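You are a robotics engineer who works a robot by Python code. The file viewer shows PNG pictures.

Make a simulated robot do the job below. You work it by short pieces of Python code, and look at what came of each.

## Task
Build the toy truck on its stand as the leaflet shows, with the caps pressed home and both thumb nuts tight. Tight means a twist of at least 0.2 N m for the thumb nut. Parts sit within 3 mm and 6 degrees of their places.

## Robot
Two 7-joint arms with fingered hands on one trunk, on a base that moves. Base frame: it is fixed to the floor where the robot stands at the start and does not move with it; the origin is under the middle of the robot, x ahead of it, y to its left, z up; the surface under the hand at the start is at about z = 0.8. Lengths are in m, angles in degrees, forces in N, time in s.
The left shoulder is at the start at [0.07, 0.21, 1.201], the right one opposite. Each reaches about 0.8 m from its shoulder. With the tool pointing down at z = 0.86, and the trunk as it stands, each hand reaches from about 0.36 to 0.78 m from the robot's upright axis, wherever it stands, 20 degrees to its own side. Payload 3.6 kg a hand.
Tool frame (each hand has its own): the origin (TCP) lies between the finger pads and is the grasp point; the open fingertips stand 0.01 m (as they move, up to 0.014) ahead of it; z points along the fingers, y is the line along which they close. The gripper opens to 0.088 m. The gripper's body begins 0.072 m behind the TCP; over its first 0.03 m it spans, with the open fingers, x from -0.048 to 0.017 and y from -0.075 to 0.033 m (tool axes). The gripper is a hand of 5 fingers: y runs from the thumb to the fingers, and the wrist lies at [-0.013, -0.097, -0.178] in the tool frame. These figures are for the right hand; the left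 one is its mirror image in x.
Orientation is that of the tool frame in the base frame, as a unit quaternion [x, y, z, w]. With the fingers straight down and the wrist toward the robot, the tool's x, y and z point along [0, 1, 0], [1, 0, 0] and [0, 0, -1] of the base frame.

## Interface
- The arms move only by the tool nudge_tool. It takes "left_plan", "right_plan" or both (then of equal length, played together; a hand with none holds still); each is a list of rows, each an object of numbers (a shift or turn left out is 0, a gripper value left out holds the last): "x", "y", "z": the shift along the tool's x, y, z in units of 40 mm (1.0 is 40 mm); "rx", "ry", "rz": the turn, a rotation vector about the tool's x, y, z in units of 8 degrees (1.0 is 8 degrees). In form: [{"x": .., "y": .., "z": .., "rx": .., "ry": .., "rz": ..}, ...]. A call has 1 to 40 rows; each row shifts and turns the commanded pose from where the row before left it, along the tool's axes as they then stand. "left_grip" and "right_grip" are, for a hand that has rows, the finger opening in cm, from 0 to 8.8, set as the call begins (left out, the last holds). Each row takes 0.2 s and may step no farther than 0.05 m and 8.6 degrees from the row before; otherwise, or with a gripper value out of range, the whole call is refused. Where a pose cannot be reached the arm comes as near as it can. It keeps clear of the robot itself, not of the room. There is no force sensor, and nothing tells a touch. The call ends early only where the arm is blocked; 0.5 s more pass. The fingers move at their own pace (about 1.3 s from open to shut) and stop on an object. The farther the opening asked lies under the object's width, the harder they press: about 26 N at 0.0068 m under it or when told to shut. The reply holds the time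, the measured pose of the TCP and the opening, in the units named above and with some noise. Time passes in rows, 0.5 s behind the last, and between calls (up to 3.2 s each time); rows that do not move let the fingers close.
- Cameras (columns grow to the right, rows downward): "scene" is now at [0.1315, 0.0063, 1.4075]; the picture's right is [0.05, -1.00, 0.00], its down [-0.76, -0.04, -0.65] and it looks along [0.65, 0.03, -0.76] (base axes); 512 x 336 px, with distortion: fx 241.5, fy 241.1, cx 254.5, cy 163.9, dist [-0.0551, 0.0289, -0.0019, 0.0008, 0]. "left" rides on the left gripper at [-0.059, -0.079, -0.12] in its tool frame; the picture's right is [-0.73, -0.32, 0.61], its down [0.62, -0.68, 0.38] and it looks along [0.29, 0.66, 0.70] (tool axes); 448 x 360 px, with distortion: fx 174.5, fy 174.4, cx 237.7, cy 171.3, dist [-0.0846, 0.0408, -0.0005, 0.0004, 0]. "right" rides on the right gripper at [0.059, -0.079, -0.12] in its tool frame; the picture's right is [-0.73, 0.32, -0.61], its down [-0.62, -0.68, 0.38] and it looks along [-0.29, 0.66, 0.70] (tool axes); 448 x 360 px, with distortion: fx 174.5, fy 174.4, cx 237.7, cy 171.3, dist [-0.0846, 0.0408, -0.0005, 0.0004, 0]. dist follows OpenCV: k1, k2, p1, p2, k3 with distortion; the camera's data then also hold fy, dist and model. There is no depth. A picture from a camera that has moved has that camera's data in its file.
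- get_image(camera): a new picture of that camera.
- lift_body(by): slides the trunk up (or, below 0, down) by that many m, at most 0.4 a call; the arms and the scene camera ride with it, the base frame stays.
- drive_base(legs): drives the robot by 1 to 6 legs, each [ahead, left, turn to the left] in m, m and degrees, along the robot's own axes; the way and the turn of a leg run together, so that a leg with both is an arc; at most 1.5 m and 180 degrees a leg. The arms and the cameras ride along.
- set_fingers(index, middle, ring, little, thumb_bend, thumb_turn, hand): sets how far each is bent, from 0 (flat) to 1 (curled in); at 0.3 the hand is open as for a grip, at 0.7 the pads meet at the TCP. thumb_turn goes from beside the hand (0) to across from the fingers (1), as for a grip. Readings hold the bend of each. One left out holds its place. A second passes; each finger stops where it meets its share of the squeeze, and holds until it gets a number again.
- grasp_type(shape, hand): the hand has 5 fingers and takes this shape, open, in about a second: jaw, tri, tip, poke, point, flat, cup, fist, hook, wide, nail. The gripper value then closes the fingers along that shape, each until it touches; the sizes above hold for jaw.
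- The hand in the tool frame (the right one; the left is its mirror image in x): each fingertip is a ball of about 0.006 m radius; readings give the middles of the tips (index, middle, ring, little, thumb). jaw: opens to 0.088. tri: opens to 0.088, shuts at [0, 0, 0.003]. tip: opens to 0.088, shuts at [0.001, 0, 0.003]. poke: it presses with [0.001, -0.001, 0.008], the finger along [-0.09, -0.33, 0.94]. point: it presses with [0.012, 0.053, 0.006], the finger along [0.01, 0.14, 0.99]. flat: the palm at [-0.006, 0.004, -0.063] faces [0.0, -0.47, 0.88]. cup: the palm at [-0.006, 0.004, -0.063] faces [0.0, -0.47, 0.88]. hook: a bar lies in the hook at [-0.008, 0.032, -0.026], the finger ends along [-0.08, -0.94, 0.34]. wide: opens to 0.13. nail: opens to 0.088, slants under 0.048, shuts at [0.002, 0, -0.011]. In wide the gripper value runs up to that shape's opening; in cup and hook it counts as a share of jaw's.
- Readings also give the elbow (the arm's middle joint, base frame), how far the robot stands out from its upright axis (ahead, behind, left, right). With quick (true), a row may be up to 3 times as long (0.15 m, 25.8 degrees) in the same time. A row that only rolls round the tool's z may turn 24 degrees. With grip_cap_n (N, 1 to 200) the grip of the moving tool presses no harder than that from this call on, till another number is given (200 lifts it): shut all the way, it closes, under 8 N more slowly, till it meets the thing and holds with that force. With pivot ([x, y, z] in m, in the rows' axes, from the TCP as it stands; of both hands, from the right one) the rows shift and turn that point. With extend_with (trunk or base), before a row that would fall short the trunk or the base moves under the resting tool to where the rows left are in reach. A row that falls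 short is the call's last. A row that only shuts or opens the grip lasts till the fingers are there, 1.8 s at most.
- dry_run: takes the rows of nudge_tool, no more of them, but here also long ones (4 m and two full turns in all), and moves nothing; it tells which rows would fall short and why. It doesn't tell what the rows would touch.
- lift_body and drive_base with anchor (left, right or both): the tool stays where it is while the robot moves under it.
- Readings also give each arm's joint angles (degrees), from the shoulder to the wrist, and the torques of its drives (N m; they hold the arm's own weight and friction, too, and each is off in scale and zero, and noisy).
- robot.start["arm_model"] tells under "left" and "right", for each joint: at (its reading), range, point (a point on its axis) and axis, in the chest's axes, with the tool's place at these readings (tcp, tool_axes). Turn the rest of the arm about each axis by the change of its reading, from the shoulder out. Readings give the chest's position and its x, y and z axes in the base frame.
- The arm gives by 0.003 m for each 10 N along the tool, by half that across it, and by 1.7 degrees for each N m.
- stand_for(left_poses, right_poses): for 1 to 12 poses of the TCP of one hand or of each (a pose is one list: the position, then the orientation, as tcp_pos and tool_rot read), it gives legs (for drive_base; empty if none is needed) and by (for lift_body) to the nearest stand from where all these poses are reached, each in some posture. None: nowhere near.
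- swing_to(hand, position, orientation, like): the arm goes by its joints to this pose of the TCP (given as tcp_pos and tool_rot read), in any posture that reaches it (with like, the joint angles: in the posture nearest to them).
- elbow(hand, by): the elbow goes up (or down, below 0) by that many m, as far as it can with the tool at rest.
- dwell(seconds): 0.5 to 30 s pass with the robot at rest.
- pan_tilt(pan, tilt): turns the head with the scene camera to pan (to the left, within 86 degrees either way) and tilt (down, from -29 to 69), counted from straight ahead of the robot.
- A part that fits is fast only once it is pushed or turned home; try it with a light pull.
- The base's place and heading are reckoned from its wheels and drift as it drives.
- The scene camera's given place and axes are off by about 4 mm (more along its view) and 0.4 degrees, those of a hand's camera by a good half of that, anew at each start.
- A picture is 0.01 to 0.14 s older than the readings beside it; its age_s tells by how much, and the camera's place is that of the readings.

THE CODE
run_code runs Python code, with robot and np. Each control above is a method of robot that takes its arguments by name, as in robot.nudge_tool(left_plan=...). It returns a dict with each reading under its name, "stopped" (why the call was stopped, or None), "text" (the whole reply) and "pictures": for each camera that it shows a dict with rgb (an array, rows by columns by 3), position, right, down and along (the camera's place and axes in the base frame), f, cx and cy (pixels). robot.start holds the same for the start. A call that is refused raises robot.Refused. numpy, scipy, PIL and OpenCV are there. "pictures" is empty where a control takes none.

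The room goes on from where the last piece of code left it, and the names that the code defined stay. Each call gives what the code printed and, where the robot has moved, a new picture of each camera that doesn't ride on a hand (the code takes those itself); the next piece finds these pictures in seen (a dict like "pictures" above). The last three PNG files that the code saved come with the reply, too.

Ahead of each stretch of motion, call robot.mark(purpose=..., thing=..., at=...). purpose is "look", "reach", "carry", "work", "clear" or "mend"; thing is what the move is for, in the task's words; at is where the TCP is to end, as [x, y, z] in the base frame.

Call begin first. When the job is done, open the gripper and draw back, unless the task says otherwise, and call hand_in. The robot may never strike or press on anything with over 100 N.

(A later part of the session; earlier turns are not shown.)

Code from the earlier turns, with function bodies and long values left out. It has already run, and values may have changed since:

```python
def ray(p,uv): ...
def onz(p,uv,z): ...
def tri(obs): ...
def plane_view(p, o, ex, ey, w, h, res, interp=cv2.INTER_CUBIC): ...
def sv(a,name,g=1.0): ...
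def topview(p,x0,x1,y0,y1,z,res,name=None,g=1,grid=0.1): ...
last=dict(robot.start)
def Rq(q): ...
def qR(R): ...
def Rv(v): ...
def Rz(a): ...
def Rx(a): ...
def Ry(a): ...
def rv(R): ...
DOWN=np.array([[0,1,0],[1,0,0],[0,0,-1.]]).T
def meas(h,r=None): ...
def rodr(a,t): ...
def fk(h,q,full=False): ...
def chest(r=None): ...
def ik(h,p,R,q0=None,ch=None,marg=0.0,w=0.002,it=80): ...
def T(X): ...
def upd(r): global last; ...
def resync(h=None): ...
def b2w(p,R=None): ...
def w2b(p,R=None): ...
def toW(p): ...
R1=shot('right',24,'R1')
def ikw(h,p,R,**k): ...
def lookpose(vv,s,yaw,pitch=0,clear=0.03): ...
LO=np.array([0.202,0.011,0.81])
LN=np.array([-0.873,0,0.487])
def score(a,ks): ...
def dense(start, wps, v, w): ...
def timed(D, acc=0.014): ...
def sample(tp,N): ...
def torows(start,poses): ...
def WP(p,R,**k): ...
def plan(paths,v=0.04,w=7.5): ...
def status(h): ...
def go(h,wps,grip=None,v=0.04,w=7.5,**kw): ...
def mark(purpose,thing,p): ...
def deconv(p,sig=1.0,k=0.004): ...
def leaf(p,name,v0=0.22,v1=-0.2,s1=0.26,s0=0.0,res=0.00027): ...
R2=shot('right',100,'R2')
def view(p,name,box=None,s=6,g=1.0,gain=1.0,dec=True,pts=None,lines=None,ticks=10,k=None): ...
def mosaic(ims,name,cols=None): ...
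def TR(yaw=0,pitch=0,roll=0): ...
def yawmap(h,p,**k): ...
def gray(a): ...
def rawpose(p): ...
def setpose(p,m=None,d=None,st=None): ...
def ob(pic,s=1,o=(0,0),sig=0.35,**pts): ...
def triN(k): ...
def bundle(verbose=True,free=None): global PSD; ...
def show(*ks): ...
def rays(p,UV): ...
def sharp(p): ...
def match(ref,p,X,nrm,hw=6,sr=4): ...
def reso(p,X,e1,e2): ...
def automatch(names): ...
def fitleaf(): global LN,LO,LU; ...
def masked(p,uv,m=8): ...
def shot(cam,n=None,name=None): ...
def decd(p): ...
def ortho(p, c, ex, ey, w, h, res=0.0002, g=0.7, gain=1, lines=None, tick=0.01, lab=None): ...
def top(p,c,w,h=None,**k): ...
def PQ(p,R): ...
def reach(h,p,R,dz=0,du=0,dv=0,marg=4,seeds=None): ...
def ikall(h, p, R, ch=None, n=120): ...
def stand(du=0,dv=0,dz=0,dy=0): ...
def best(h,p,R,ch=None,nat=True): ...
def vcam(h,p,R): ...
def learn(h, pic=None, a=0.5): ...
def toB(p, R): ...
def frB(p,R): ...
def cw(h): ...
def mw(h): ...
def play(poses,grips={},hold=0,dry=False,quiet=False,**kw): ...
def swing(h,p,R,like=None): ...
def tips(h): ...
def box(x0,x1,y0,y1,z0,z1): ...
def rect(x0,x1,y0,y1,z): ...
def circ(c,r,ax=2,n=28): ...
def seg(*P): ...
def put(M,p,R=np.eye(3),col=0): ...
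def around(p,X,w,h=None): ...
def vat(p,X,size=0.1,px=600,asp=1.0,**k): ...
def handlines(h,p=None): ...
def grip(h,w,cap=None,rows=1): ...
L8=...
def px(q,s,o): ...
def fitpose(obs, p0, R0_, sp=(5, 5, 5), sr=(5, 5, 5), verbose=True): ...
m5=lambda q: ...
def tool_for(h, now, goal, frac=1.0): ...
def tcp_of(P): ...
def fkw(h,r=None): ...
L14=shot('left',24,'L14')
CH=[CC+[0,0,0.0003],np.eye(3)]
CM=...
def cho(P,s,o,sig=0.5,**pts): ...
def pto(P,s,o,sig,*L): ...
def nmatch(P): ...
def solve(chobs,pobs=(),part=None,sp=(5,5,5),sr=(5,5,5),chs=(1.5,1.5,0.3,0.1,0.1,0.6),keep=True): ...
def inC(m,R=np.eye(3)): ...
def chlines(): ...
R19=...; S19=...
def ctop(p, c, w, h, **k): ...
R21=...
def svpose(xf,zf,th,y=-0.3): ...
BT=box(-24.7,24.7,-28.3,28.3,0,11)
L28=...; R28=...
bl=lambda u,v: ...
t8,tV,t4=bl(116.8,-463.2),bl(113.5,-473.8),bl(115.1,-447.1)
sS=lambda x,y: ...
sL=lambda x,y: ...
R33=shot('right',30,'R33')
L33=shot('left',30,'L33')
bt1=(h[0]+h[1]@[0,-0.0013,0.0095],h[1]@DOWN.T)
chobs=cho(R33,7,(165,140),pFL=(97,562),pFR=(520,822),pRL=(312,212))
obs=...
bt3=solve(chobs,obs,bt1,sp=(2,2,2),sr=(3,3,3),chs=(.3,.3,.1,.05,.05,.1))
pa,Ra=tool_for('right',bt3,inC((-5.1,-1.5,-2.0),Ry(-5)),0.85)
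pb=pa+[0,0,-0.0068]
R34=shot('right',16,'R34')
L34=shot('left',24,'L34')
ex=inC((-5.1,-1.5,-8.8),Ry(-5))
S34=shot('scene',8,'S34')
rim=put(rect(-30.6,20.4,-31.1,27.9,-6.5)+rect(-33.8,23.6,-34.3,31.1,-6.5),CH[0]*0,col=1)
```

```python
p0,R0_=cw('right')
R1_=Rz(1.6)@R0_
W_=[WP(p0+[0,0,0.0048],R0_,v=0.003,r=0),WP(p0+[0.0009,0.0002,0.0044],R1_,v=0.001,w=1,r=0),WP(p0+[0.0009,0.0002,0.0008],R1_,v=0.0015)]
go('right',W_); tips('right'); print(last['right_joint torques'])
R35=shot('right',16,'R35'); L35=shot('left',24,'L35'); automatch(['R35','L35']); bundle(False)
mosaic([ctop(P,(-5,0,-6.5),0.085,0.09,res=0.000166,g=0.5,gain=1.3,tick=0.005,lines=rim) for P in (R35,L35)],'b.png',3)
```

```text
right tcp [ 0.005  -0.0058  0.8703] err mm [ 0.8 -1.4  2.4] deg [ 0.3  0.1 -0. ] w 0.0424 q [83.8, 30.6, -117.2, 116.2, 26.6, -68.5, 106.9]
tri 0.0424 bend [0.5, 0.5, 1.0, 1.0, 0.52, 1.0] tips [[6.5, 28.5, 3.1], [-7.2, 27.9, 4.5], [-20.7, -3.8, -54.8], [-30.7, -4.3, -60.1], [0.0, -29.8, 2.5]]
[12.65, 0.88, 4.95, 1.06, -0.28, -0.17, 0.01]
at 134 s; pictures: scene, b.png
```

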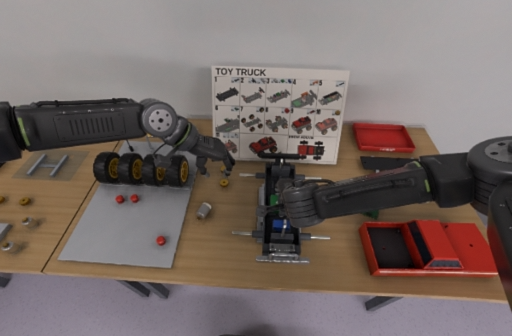

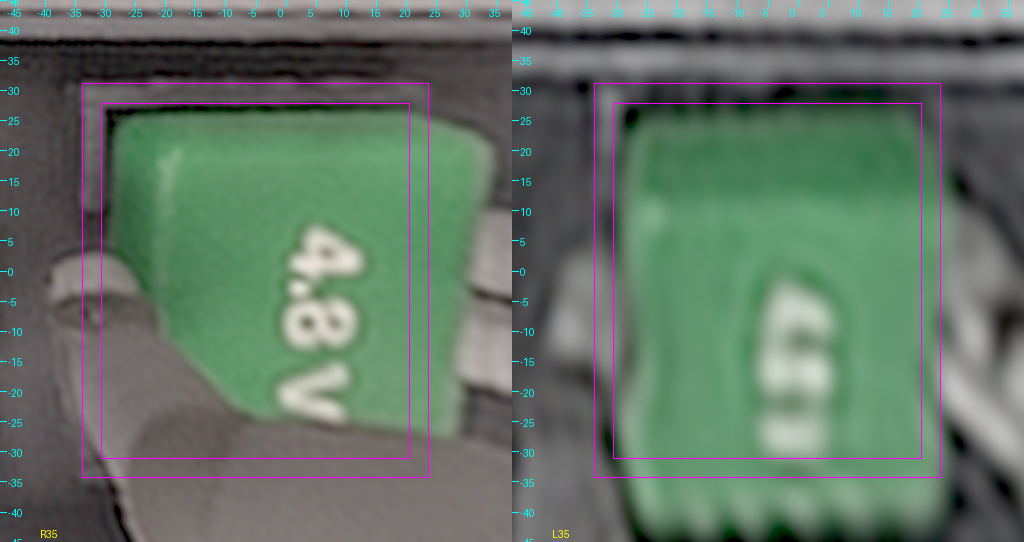

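```python
p0,R0_=cw('right')
W_=[WP(p0+[0,-0.0002,0.0012],R0_,v=0.002,r=0),WP(p0+[0,-0.0017,0.0012],R0_,v=0.0008,r=0),WP(p0+[0,-0.0014,-0.001],Rx(-2)@R0_,v=0.0012)]
go('right',W_); tips('right'); print(last['right_joint torques'])
R36=shot('right',16,'R36'); L36=shot('left',24,'L36'); automatch(['R36','L36']); bundle(False)
mosaic([ctop(P,(-5,0,-6.5),0.085,0.09,res=0.000166,g=0.5,gain=1.3,tick=0.005,lines=rim) for P in (R36,L36)],'b.png',3)
```

```text
right tcp [ 0.0052 -0.0059  0.8673] err mm [ 1.  -0.   0.4] deg [ 0.1  0.1 -0.1] w 0.0426 q [84.0, 29.4, -117.5, 115.6, 27.6, -70.2, 106.0]
tri 0.0426 bend [0.5, 0.5, 1.0, 1.0, 0.52, 1.0] tips [[6.5, 28.5, 3.1], [-7.2, 27.9, 4.5], [-20.7, -3.8, -54.8], [-30.7, -4.3, -60.1], [0.6, -29.5, 2.5]]
[13.32, 1.22, 4.61, 0.54, -0.17, -0.84, -0.09]
at 136 s; pictures: scene, b.png
```

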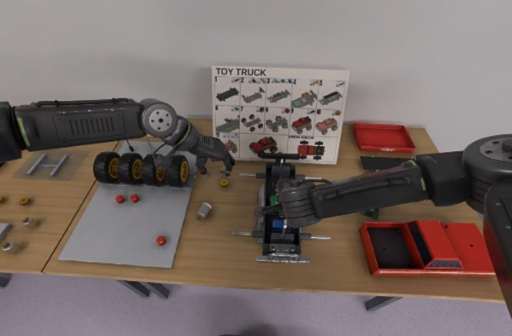

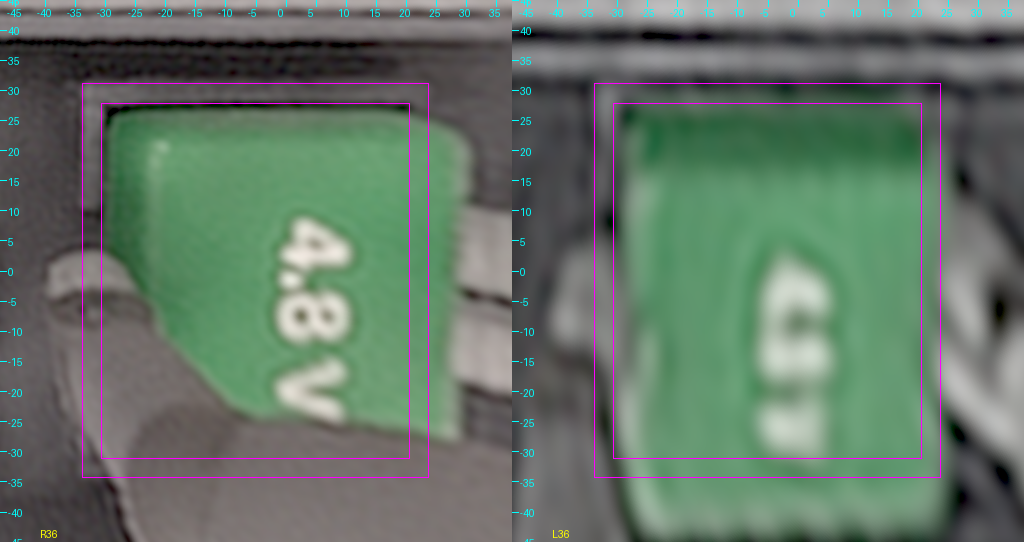

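```python
p0,R0_=cw('right')
go('right',[WP(p0+[0,0,-0.0015],R0_,v=0.0015)],quiet=True)
mark('clear','battery',p0+[0,0,0.05])
grip('right',5.3)
R37=shot('right',16,'R37'); L37=shot('left',24,'L37'); automatch(['R37','L37']); bundle(False)
mosaic([ctop(P,(-5,0,0),0.085,0.09,res=0.000166,g=0.5,gain=1.3,tick=0.005,lines=[(L+[0,0,0.0065],c) for L,c in rim]) for P in (R37,L37)],'b.png',3)
mosaic([ctop(P,(62,0,z),0.07,0.06,res=0.00018,g=0.5,gain=1.3,tick=0.005) for z in (-2,) for P in (L8,R2,R28,L28,R19,R1,R21,S19)],'c.png',4)
```

```text
right tcp [ 0.0054 -0.0073  0.8666] err mm [ 1.1 -1.4  1.2] deg [ 0.   0.2 -0.1] w 0.0547 q [83.8, 29.4, -117.5, 115.5, 27.4, -70.2, 106.0]
tri 0.0547 bend [0.45, 0.46, 1.0, 1.0, 0.45, 0.99] tips [[7.4, 32.7, 4.2], [-7.0, 31.8, 4.1], [-20.7, -3.8, -54.8], [-30.7, -4.3, -60.1], [0.9, -34.3, 3.1]]
at 138 s; pictures: scene, b.png, c.png
```

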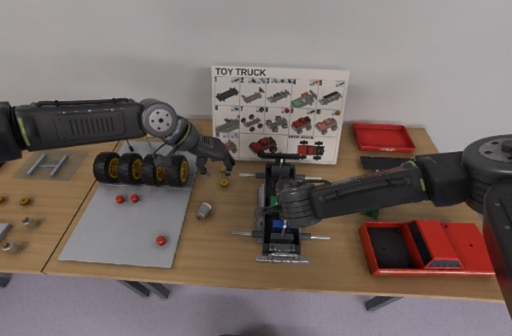

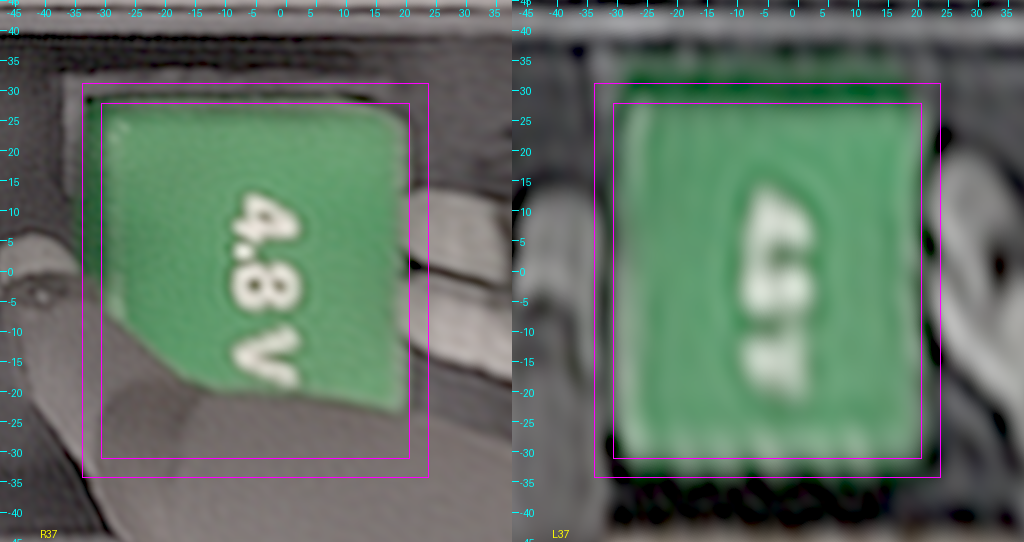

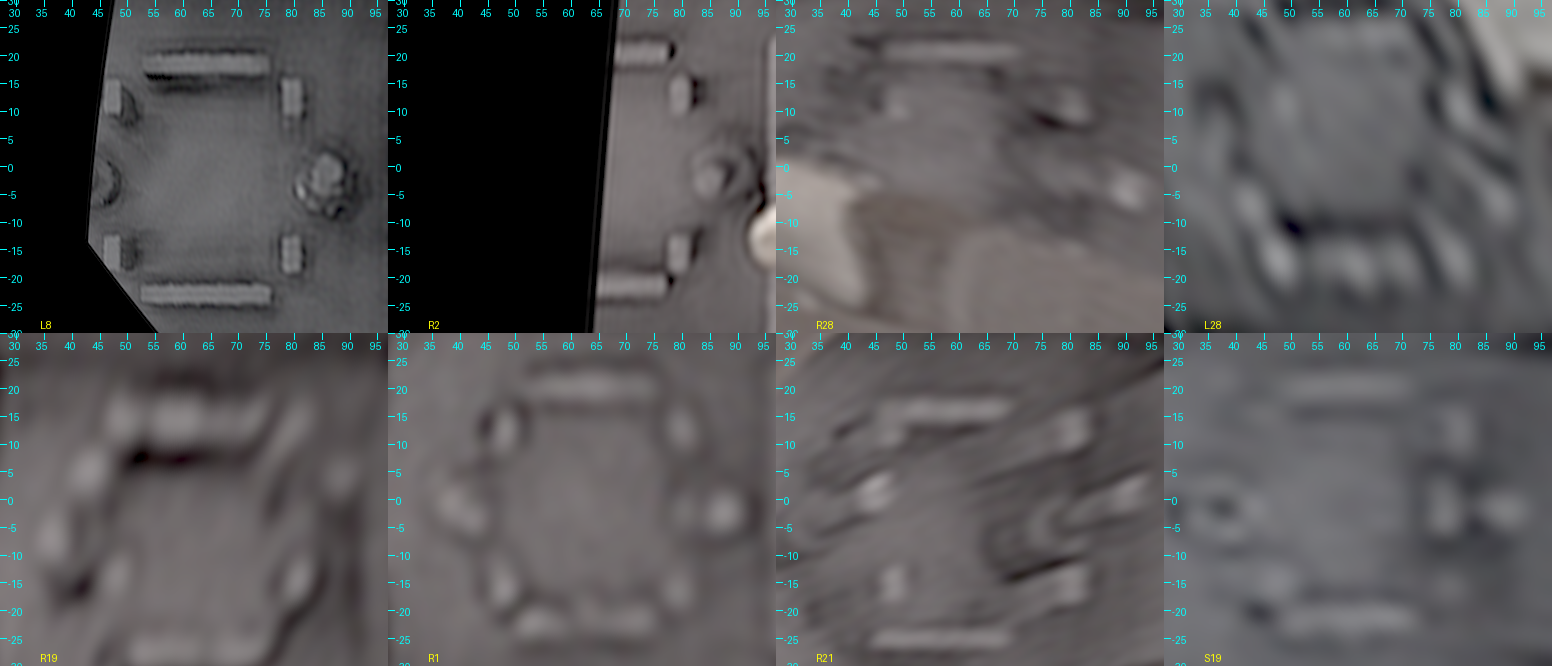

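```python
MT=sum([circ((x,0,0),13.5,0) for x in(-18.5,18.5)],[])+sum([circ((x,0,0),4,0,16) for x in(-20,-28)],[])+seg((-18.5,13.5,0),(18.5,13.5,0))+seg((-18.5,-13.5,0),(18.5,-13.5,0))+seg((-18.5,0,13.5),(18.5,0,13.5))
mt0=(np.array([0.0045,0.2105,0.8153]),Rz(-21))
mosaic([vat(P,mt0[0]+[-0.004,0,0],0.065,384,1,g=0.8) for P in (L37,L14,R19,S34)]+[vat(P,mt0[0]+[-0.004,0,0],0.065,384,1,g=0.8,lines=put(MT,*mt0)) for P in (L37,L14,R19,S34)],'a.png',4)
```

```text
at 138 s; pictures: a.png
```

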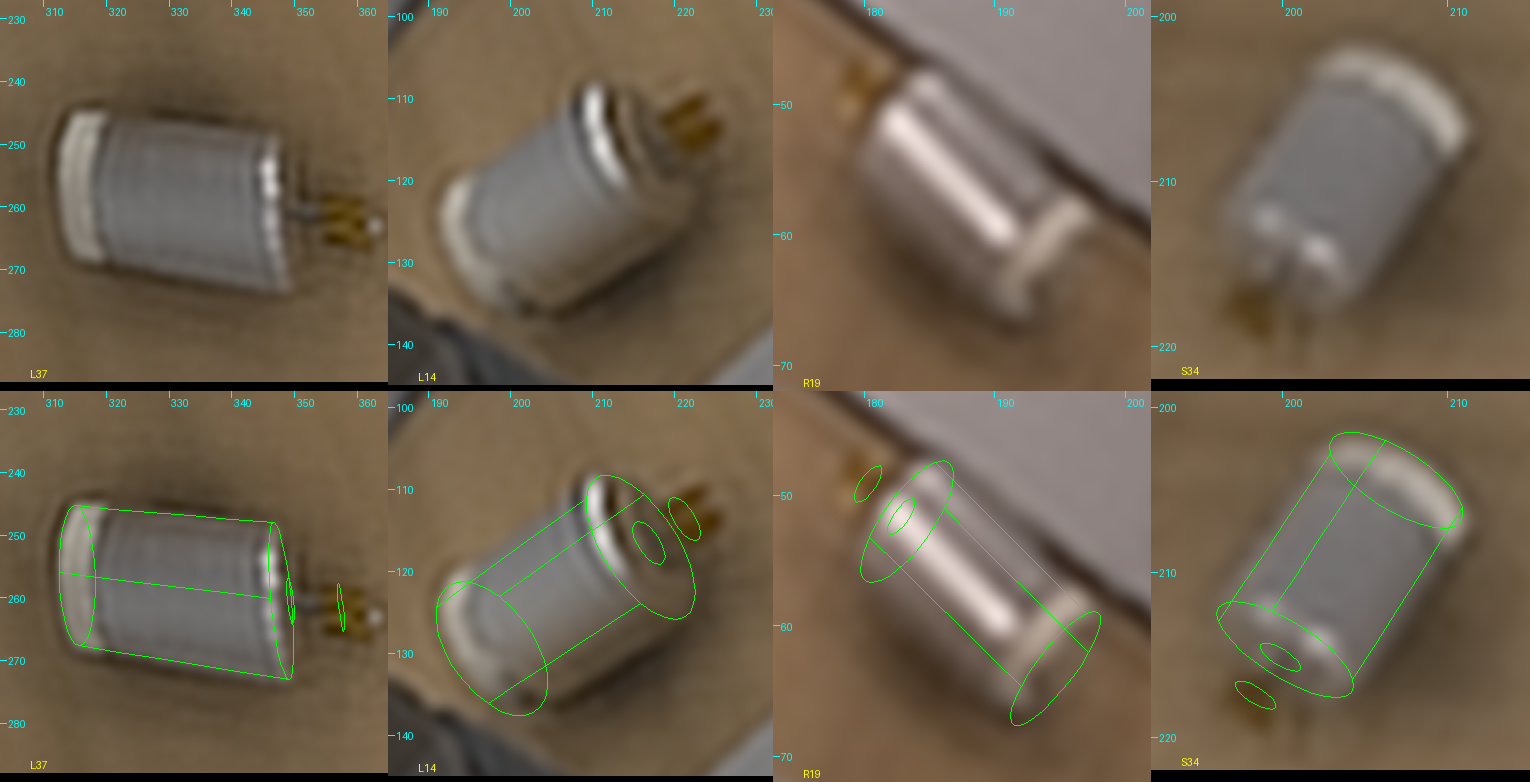

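```python
MT=sum([circ((x,0,0),14,0) for x in(-18.25,18.25)],[])+sum([circ((x,0,0),4.3,0,16) for x in(-25,-32)],[])+seg((-18.25,14,0),(18.25,14,0))+seg((-18.25,-14,0),(18.25,-14,0))+seg((-18.25,0,14),(18.25,0,14))
mt0=(np.array([0.0042,0.2102,0.816]),Rz(-21))
pr,Rr=cw('right'); pl,Rl=cw('left')
g=mt0[0]+[0,0,0.0042]; print(tcp_of(L37)[0]-pl,best('left',g,TR(-111)))
paths={'right':[WP(pr+[0,0,0.06],Rr,v=0.015,r=0.025),WP((0.04,-0.12,0.95),TR(35),r=0.05),WP((0.075,-0.185,0.95),TR(72))],
 'left':[WP(g+[0,0,0.06],TR(-111),r=0.03),WP(g+[0,0,0.015],TR(-111),v=0.014),WP(g,TR(-111),v=0.007)]}
mark('reach','motor',g)
play(plan(paths),{'left':4.2}); tips('left')
L38=shot('left',20,'L38'); R38=shot('right',40,'R38'); S38=shot('scene',8,'S38'); automatch(['L38','R38','S38']); bundle(False)
mosaic([vat(P,mt0[0]+[-0.004,0,0],0.08,510,1,g=0.8,lines=put(MT,*mt0)+handlines('left')) for P in (L38,R38,S38)],'a.png',4)
view(R38,'b.png',(40,0,275,175),6,g=0.6,lines=chlines())
```

```text
[0.0003 0.0018 0.0003] (29, [80, 40, -115, 79, 133, -52, -96], [-0.15, 0.44, 1.16])
right tcp [ 0.0759 -0.1856  0.9504] err mm [ 0.9 -0.6  0.4] deg [-0.2 -0.3  0.1] w 0.0541 q [92.4, 55.1, -107.6, 85.8, 124.2, -49.8, -58.0]
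left tcp [0.0055 0.2113 0.8204] err mm [1.3 1.1 0.2] deg [-0.1 -0.2 -0.1] w 0.0405 q [74.1, 43.0, -104.6, 81.2, 123.8, -56.2, -91.0]
tri 0.0405 bend [0.51, 0.51, 0.95, 0.96, 0.52, 1.0] tips [[-6.3, 26.4, 2.2], [7.4, 27.3, 3.6], [21.2, -6.4, -46.4], [29.9, -7.2, -51.7], [-0.3, -26.7, 1.5]]
at 141 s; pictures: scene, a.png, b.png
```

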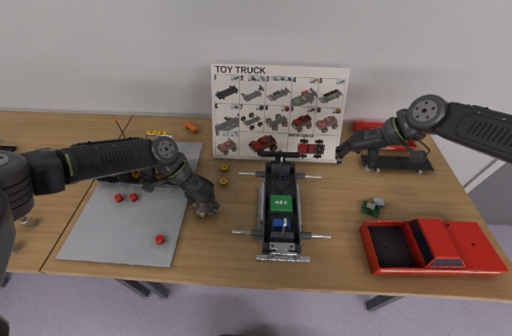

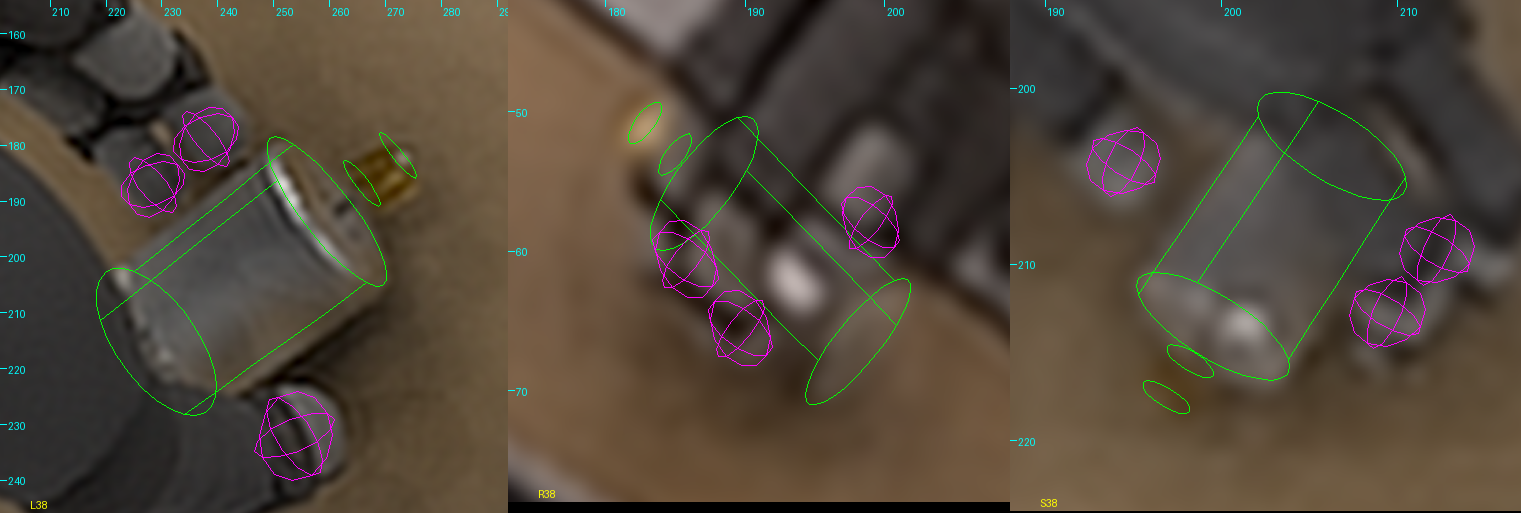

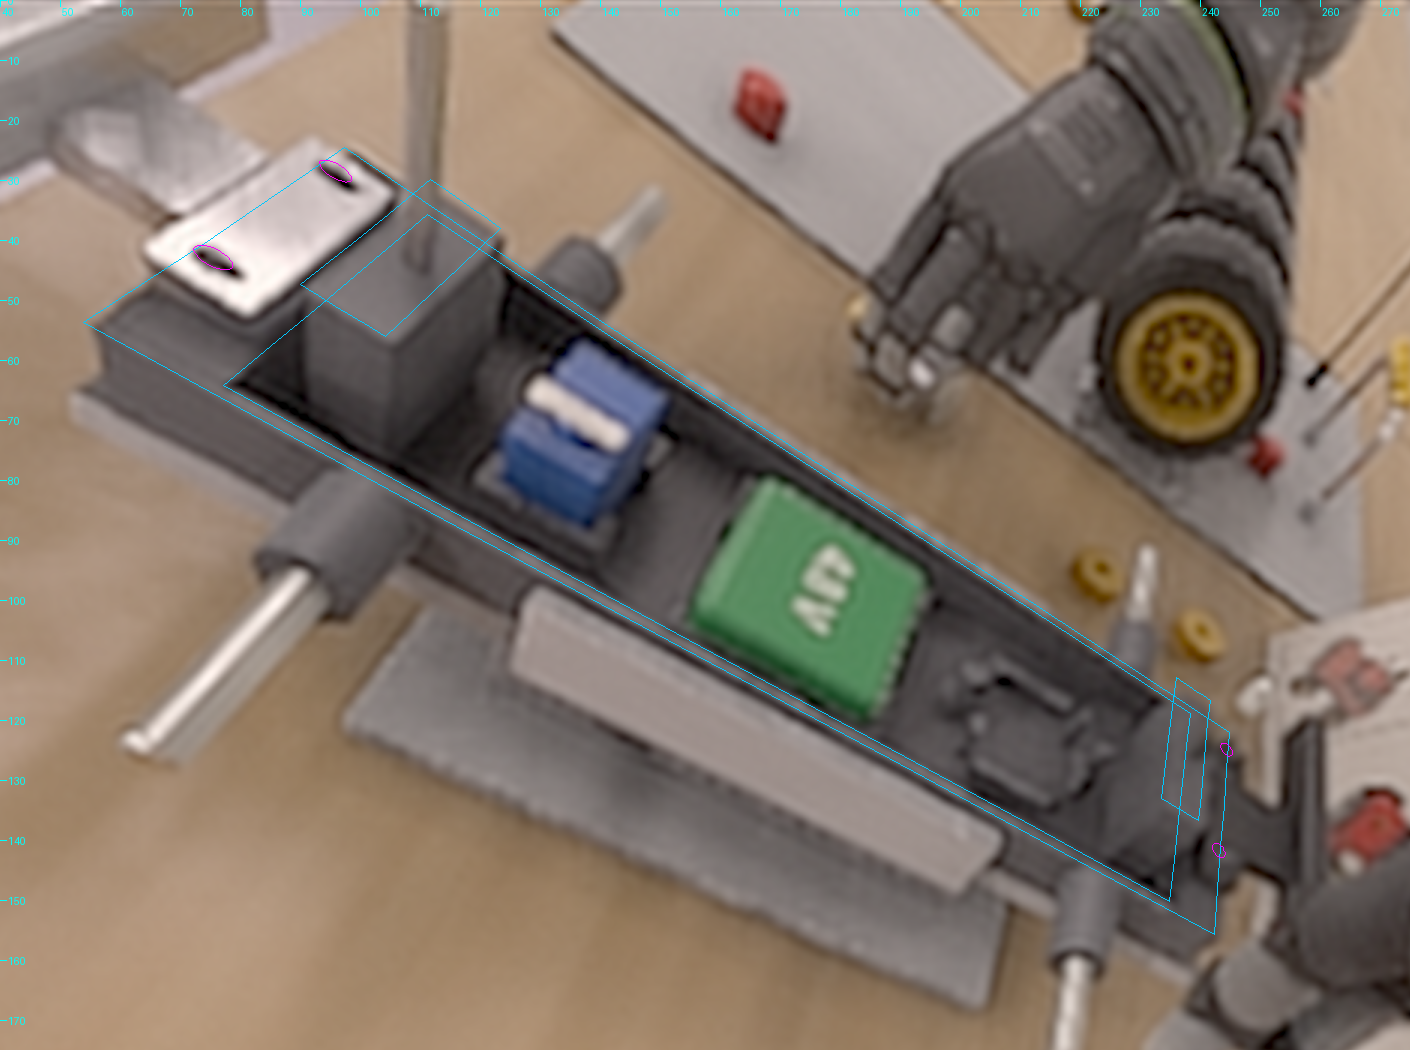

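```python
p0,R0_=cw('left')
go('left',[WP(p0+[-0.0012,-0.0002,-0.0012],R0_,v=0.001)],grip=0,hold=5,grip_cap_n=13); tips('left')
L39=shot('left',12,'L39')
p0,R0_=cw('left')
pre=inC((61.8,-0.8,19))[0]
mark('carry','motor',pre)
go('left',[WP(p0+[0,0,0.018],R0_,v=0.007)]); tips('left')
L40=shot('left',16,'L40')
h=tcp_of(L40); mt1=(h[0]+h[1]@[0,0,0.0032],h[1]@DOWN.T@Rz(90))
mosaic([view(L39,None,(205,160,290,245),7,g=0.8),view(L40,None,(205,160,290,245),7,g=0.8,lines=put(MT,*mt1))],'a.png')
```

```text
left tcp [0.0033 0.2107 0.8208] err mm [0.3 0.7 1.8] deg [-0.1 -0.2 -0.1] w 0.0223 q [74.1, 43.0, -104.6, 81.4, 123.7, -56.0, -91.0]
tri 0.0223 bend [0.61, 0.61, 1.0, 1.0, 0.58, 1.0] tips [[-7.2, 15.9, 2.7], [8.5, 15.7, 2.9], [20.8, -5.3, -54.7], [31.0, -6.0, -58.8], [0.0, -18.6, 2.2]]
left tcp [0.0029 0.2107 0.8362] err mm [-0.1  0.7 -0.8] deg [-0.1 -0.2 -0.1] w 0.022 q [75.8, 44.4, -104.1, 83.9, 123.1, -57.0, -88.8]
tri 0.022 bend [0.61, 0.6, 1.0, 1.0, 0.58, 1.0] tips [[-7.2, 15.9, 2.7], [6.7, 16.2, 3.6], [20.7, -3.4, -55.3], [30.6, -3.9, -59.2], [0.0, -18.6, 2.2]]
at 145 s; pictures: scene, a.png
```

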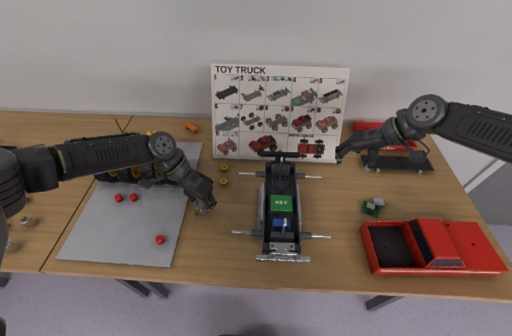

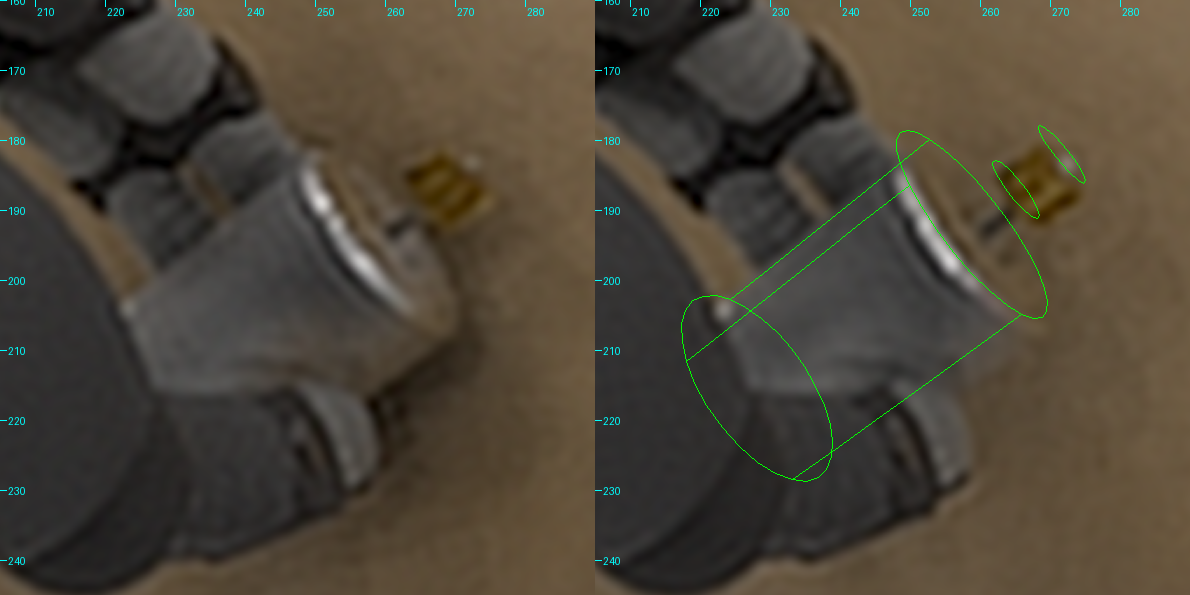

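```python
p0,R0_=cw('left')
pre=inC((62.8,-1.0,19))[0]
path=[WP(p0+[0,-0.01,0.065],TR(-100),v=0.02,r=0.04),WP((0.045,0.09,0.935),TR(-35),r=0.05),WP(pre+[0,0,0.035],TR(0),r=0.025),WP(pre,TR(0),v=0.01)]
go('left',path,v=0.03); tips('left')
L41=shot('left',30,'L41'); R41=shot('right',40,'R41'); S41=shot('scene',6,'S41'); automatch(['L41','R41','S41']); bundle(False)
def cradle():
    M=sum([rect(x-1.6,x+1.6,y-3.2,y+3.2,-2) for x in (45.7,77.9) for y in (14.2,-14.2)],[])+sum([rect(50.2,73.6,y-1.6,y+1.6,-8) for y in(21.3,-21.3)],[])+circ((84.2,0,3),2.7)+circ((39.4,0,3),2.7)
    return put(M,*CH,col=1)
h=tcp_of(L41); mt1=(h[0]+h[1]@[0,-0.0008,0.0032],h[1]@DOWN.T@Rz(90))
mosaic([view(L41,None,(205,135,345,265),7,g=0.55),view(R41,None,(185,85,240,145),10,g=0.55)],'a.png')
mosaic([view(L41,None,(205,135,345,265),6,g=0.55,lines=put(MT,*mt1)+cradle()+chlines()),view(R41,None,(185,85,240,145),12,g=0.55,lines=put(MT,*mt1)+cradle())],'b.png')
```

```text
left tcp [ 0.0718 -0.004   0.8882] err mm [ 0.5  0.8 -0.1] deg [ 0.2 -0.1  0.1] w 0.0001 q [85.3, 8.0, -109.1, 89.0, 45.6, -70.4, 96.9]
tri 0.0001 bend [0.71, 0.72, 1.0, 1.0, 0.7, 1.0] tips [[-8.5, 1.3, 2.6], [7.0, 0.1, 2.2], [21.3, -5.5, -52.3], [30.7, -6.3, -58.0], [-1.0, -0.4, 0.2]]
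at 150 s; pictures: scene, a.png, b.png
```

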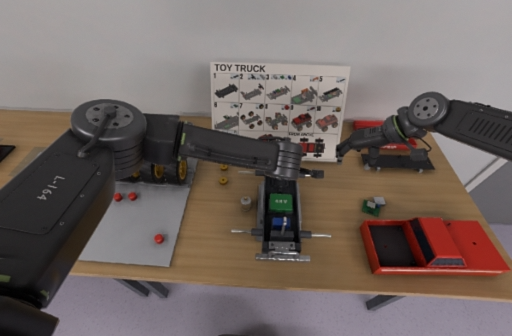

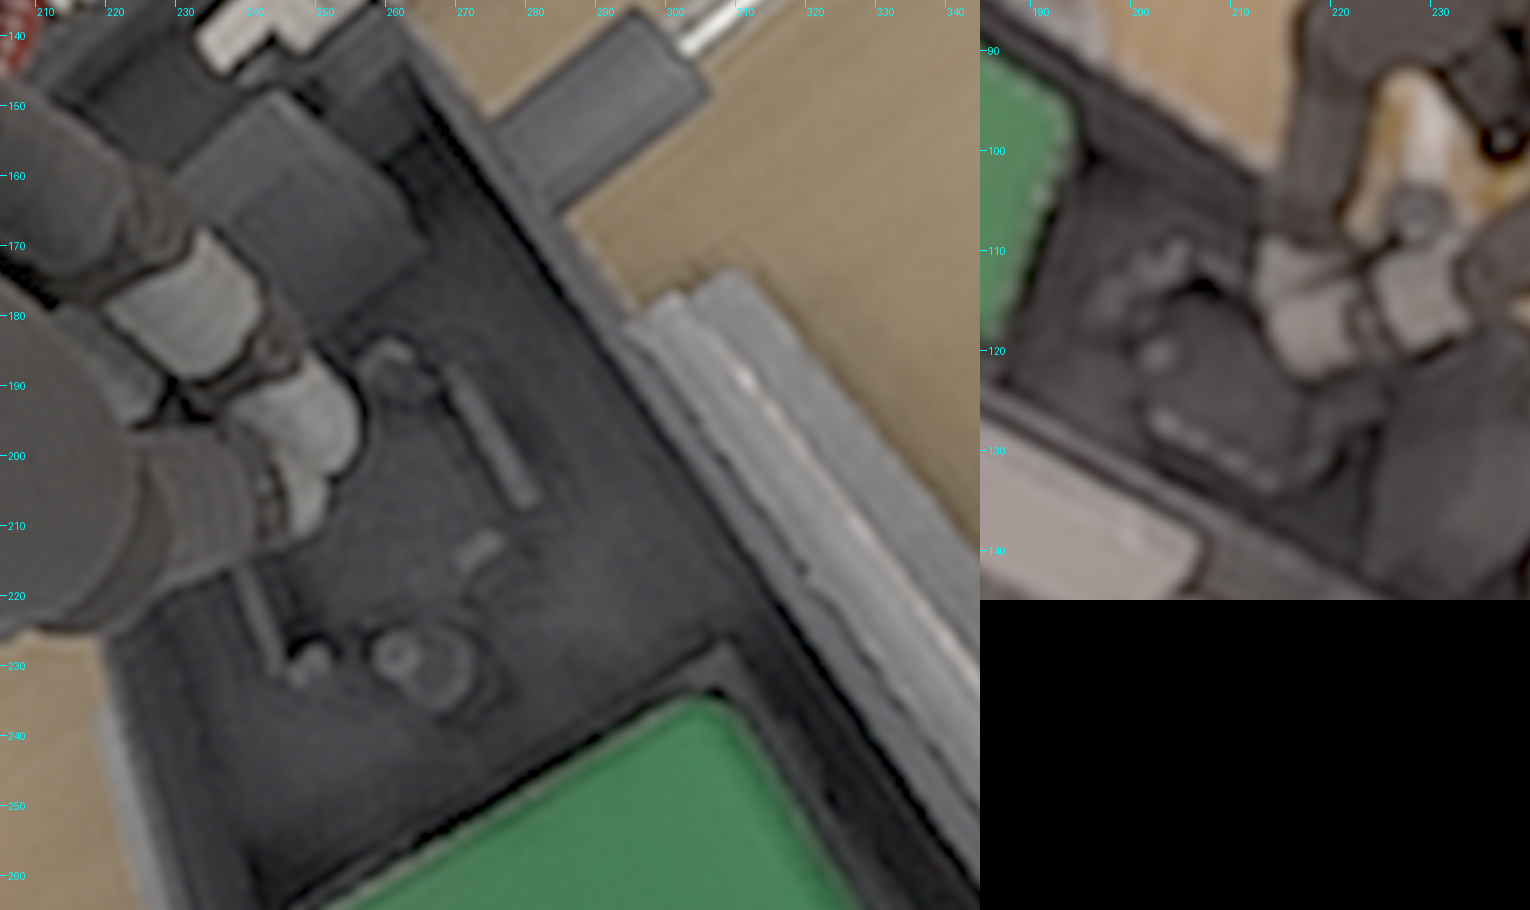

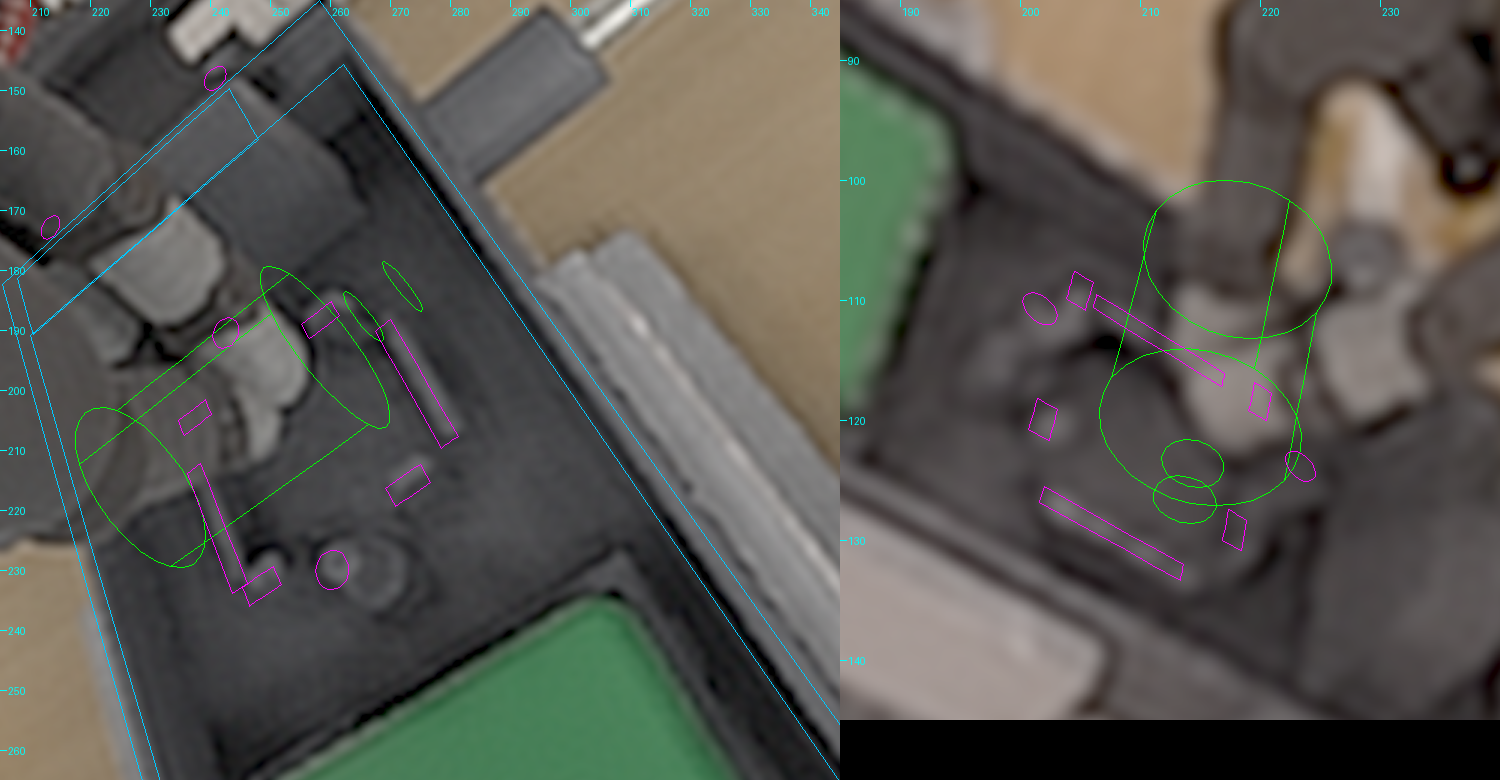

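```python
X=onz(S41,(246,202.5),0.815); print(X)
mosaic([vat(P,X,0.11,510,1,g=0.7) for P in (S41,L41,R41)],'a.png')
view(L41,'b.png',s=2.5,g=0.7,ticks=20)
```

```text
[0.0277 0.0879 0.815 ]
at 150 s; pictures: a.png, b.png
```

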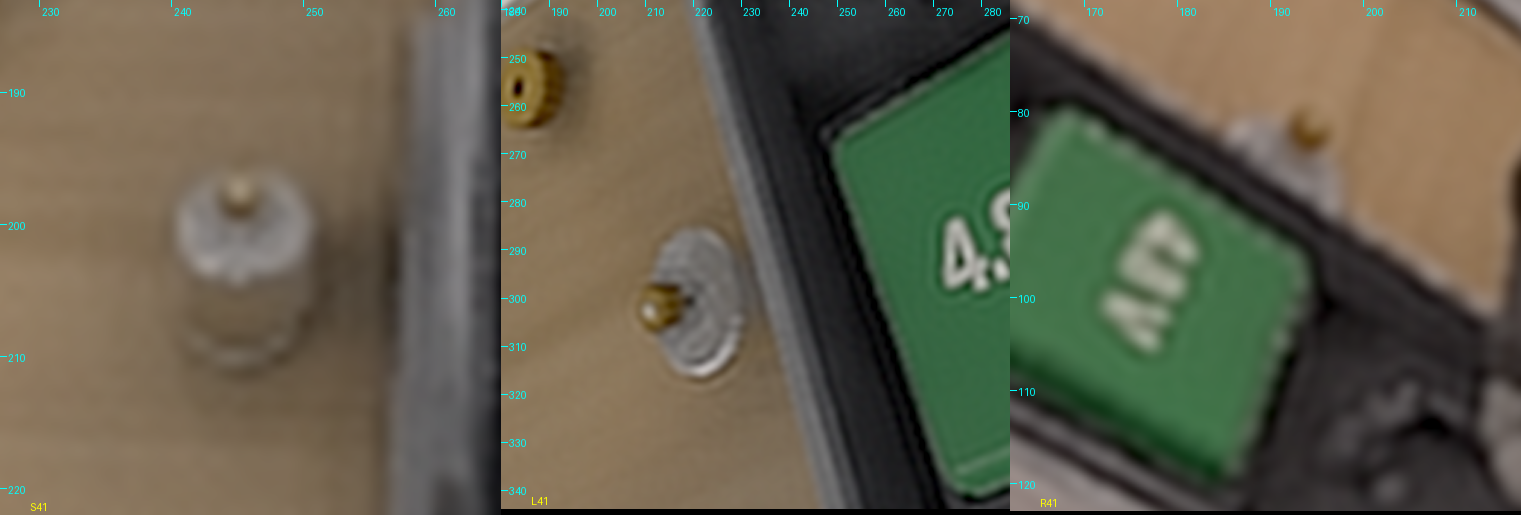

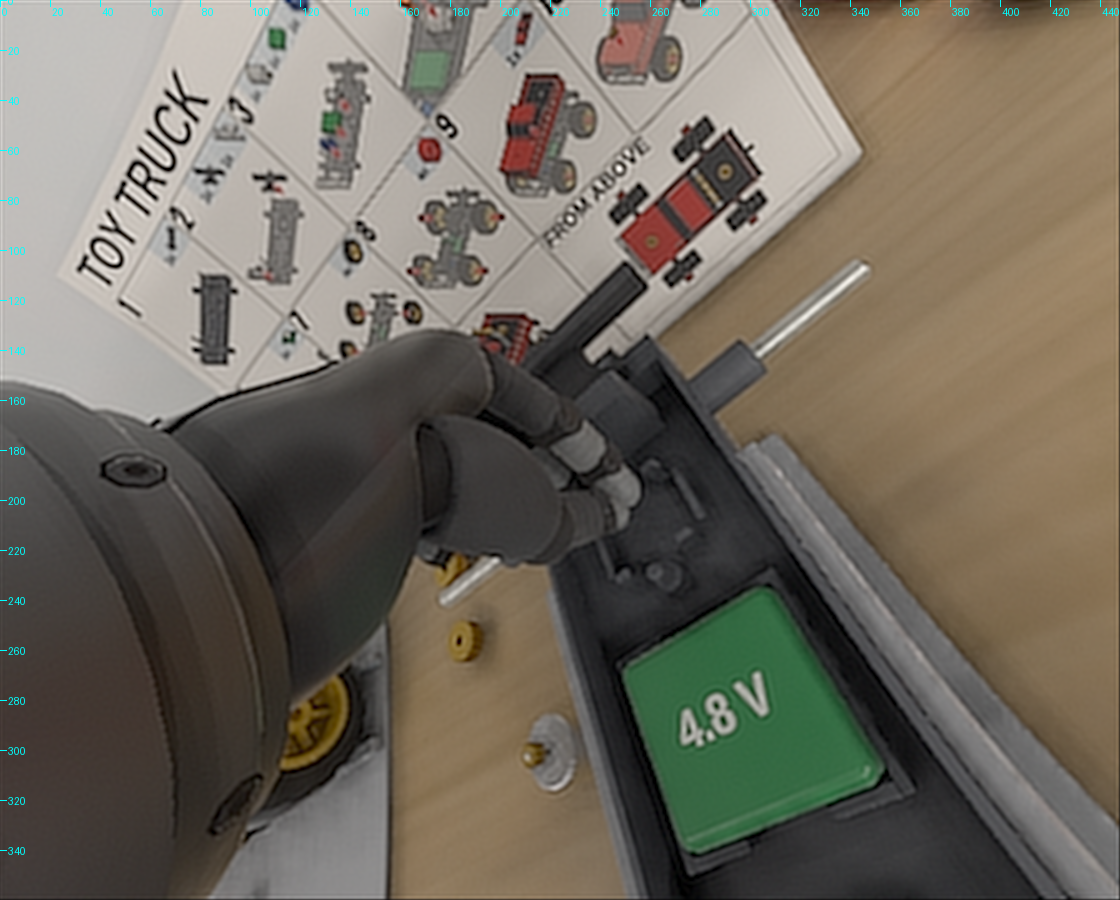

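```python
a=tri([(S41,(245.1,200.3)),(L41,(220.8,301)),(R41,(191.3,86.5))]); b=tri([(S41,(245.15,197.2)),(L41,(211,302.7)),(R41,(195,81))]); print(a,b)
def handpts(h,w):
    P=[(-7,w/2+6,3,6),(7,w/2+6,3,6),(-7,w/2+12,-9,7),(7,w/2+12,-9,7),(-8,w*0.3+25,-24,8),(7,w*0.3+25,-24,8),(-10,32,-58,10),(12,32,-58,10),(34,26,-62,10),(0,-w/2-6,3,7),(0,-w*0.45-16,-15,9),(0,-w*0.25-30,-36,12),(2,-42,-65,17),(21,-5,-46,7),(31,-7,-52,7),(22,20,-32,8),(37,17,-42,8),(36,-10,-82,12),(36,-45,-95,12),(-4,-10,-85,14),(13,-60,-128,36),(13,-97,-178,45),(-64,-91,-133,22),(-35,-90,-150,14)]
    P=np.array(P,float)/1000
    if h=='right': P[:,0]*=-1
    return P
def dbox(X,x0,x1,y0,y1,z0,z1):
    lo=np.array([x0,y0,z0])/1000; hi=np.array([x1,y1,z1])/1000; d=np.maximum(lo-X,X-hi); return np.linalg.norm(np.maximum(d,0),axis=1)+np.minimum(d.max(1),0)
OBST={'table':(-190,420,-700,1500,700,802),'stand':(-65,85,-62,54,800,866),'foot':(-75,95,-75,65,800,806),'chassis':(-126,144,-50,41,840,870),'axF':(-91,-75,-126,116,856,872),'axR':(93,109,-126,116,856,872),'studF':(-100,-91,-9,0,860,950),'studR':(109,118,-9,0,860,923),'bumpF':(-156,-140,-65,56,869,912),'bumpR':(158,172,-65,56,869,886),'bulkR':(106,120,-31,22,860,889),'bulkF':(-103,-89,-31,22,860,889),'wheels':(55,148,280,560,800,900),'body':(-170,-35,-520,-210,800,895)}
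def clear(h,p,R,w=30,skip=(),extra={}):
    P=handpts(h,w); X=P[:,:3]@R.T+p; o={k:v for k,v in {**OBST,**extra}.items() if k not in skip}
    d={k:(dbox(X,*v)-P[:,3]) for k,v in o.items()}; d['leaf']=np.where(np.abs(X[:,1]-0.01)<0.23,(X-LO)@LN-P[:,3],1)
    k=min(d,key=lambda k:d[k].min()); return round(d[k].min()*1000),k,int(d[k].argmin())
mc=np.array([0.0225,0.0885,0.820]); out=[]
for h in ('left','right'):
    for y0 in (0,180):
        for phi in (-60,-50,-40,-30,30,40,50,60):
            for pit in (-10,0,10):
                Rp=Ry(-pit)@Rx(phi)@Rz(y0)@DOWN; pp=inC((61.8,0,12))[0]; m=best(h,pp,Rp)[0]
                if m<0: continue
                cl=clear(h,pp,Rp,28,skip=('chassis',))
                if phi<0: continue
                R0_=Rx(-90)@Rp; c=[]
                for yaw in range(-180,180,15):
                    R=Rz(yaw)@R0_; k=clear(h,mc,R,42)
                    if k[0]>2: c.append((best(h,mc,R)[0],yaw,k))
                c.sort(reverse=True)
                print(h,y0,phi,pit,m,cl,c[:3])
```

```text
(array([0.0217, 0.0896, 0.836 ]), [array([-0. ,  0.1]), array([ 0.3, -0.9]), array([-0.1, -0.4])]) (array([0.0219, 0.089 , 0.8519]), [array([-0., -0.]), array([-0.1, -1. ]), array([-0.4, -0.2])])
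left 0 30 -10 6 (-6, 'studR', 5) []
left 0 30 0 5 (-3, 'studR', 5) []
left 0 30 10 3 (1, 'axR', 0) []
right 0 30 -10 43 (-6, 'studR', 4) [(1, 30, (4, 'table', 0)), (-8, 15, (4, 'table', 0)), (-99, 0, (4, 'table', 0))]
right 0 30 0 40 (-3, 'studR', 4) [(7, 30, (4, 'axF', 20)), (-2, 15, (4, 'table', 0)), (-12, 0, (4, 'table', 0))]
right 0 30 10 37 (1, 'axR', 1) [(4, 15, (4, 'table', 0)), (-5, 0, (4, 'table', 0)), (-14, -15, (4, 'table', 0))]
right 0 40 -10 46 (-8, 'bulkR', 5) [(19, 60, (4, 'axF', 20)), (11, 45, (5, 'table', 0)), (2, 30, (5, 'table', 0))]
right 0 40 0 42 (-2, 'axR', 1) [(16, 45, (4, 'axF', 20)), (8, 30, (5, 'table', 0)), (-1, 15, (5, 'table', 0))]
right 0 40 10 39 (0, 'axR', 1) [(14, 30, (4, 'axF', 20)), (5, 15, (5, 'table', 0)), (-3, 0, (5, 'table', 0))]
right 0 50 -10 47 (-7, 'bulkR', 5) [(17, 60, (5, 'foot', 9)), (11, 45, (5, 'table', 0)), (4, 30, (5, 'table', 0))]
right 0 50 0 44 (-5, 'bulkR', 5) [(15, 45, (5, 'foot', 9)), (8, 30, (5, 'table', 0)), (2, 15, (5, 'table', 0))]
right 0 50 10 43 (0, 'axR', 1) [(13, 30, (5, 'table', 0)), (6, 15, (5, 'table', 0)), (1, 0, (5, 'table', 0))]
right 0 60 -10 49 (-7, 'stand', 16) [(20, 60, (3, 'stand', 11)), (13, 45, (6, 'table', 0)), (10, 30, (6, 'table', 0))]
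right 0 60 0 48 (-6, 'bulkR', 5) [(18, 45, (5, 'foot', 9)), (12, 30, (6, 'table', 0)), (8, 15, (6, 'table', 0))]
right 0 60 10 48 (-4, 'axR', 16) [(15, 30, (5, 'foot', 9)), (11, 15, (6, 'table', 0)), (7, 0, (6, 'table', 0))]
right 180 30 10 2 (0, 'stand', 0) []
at 150 s; pictures: none, as the robot has not moved
```

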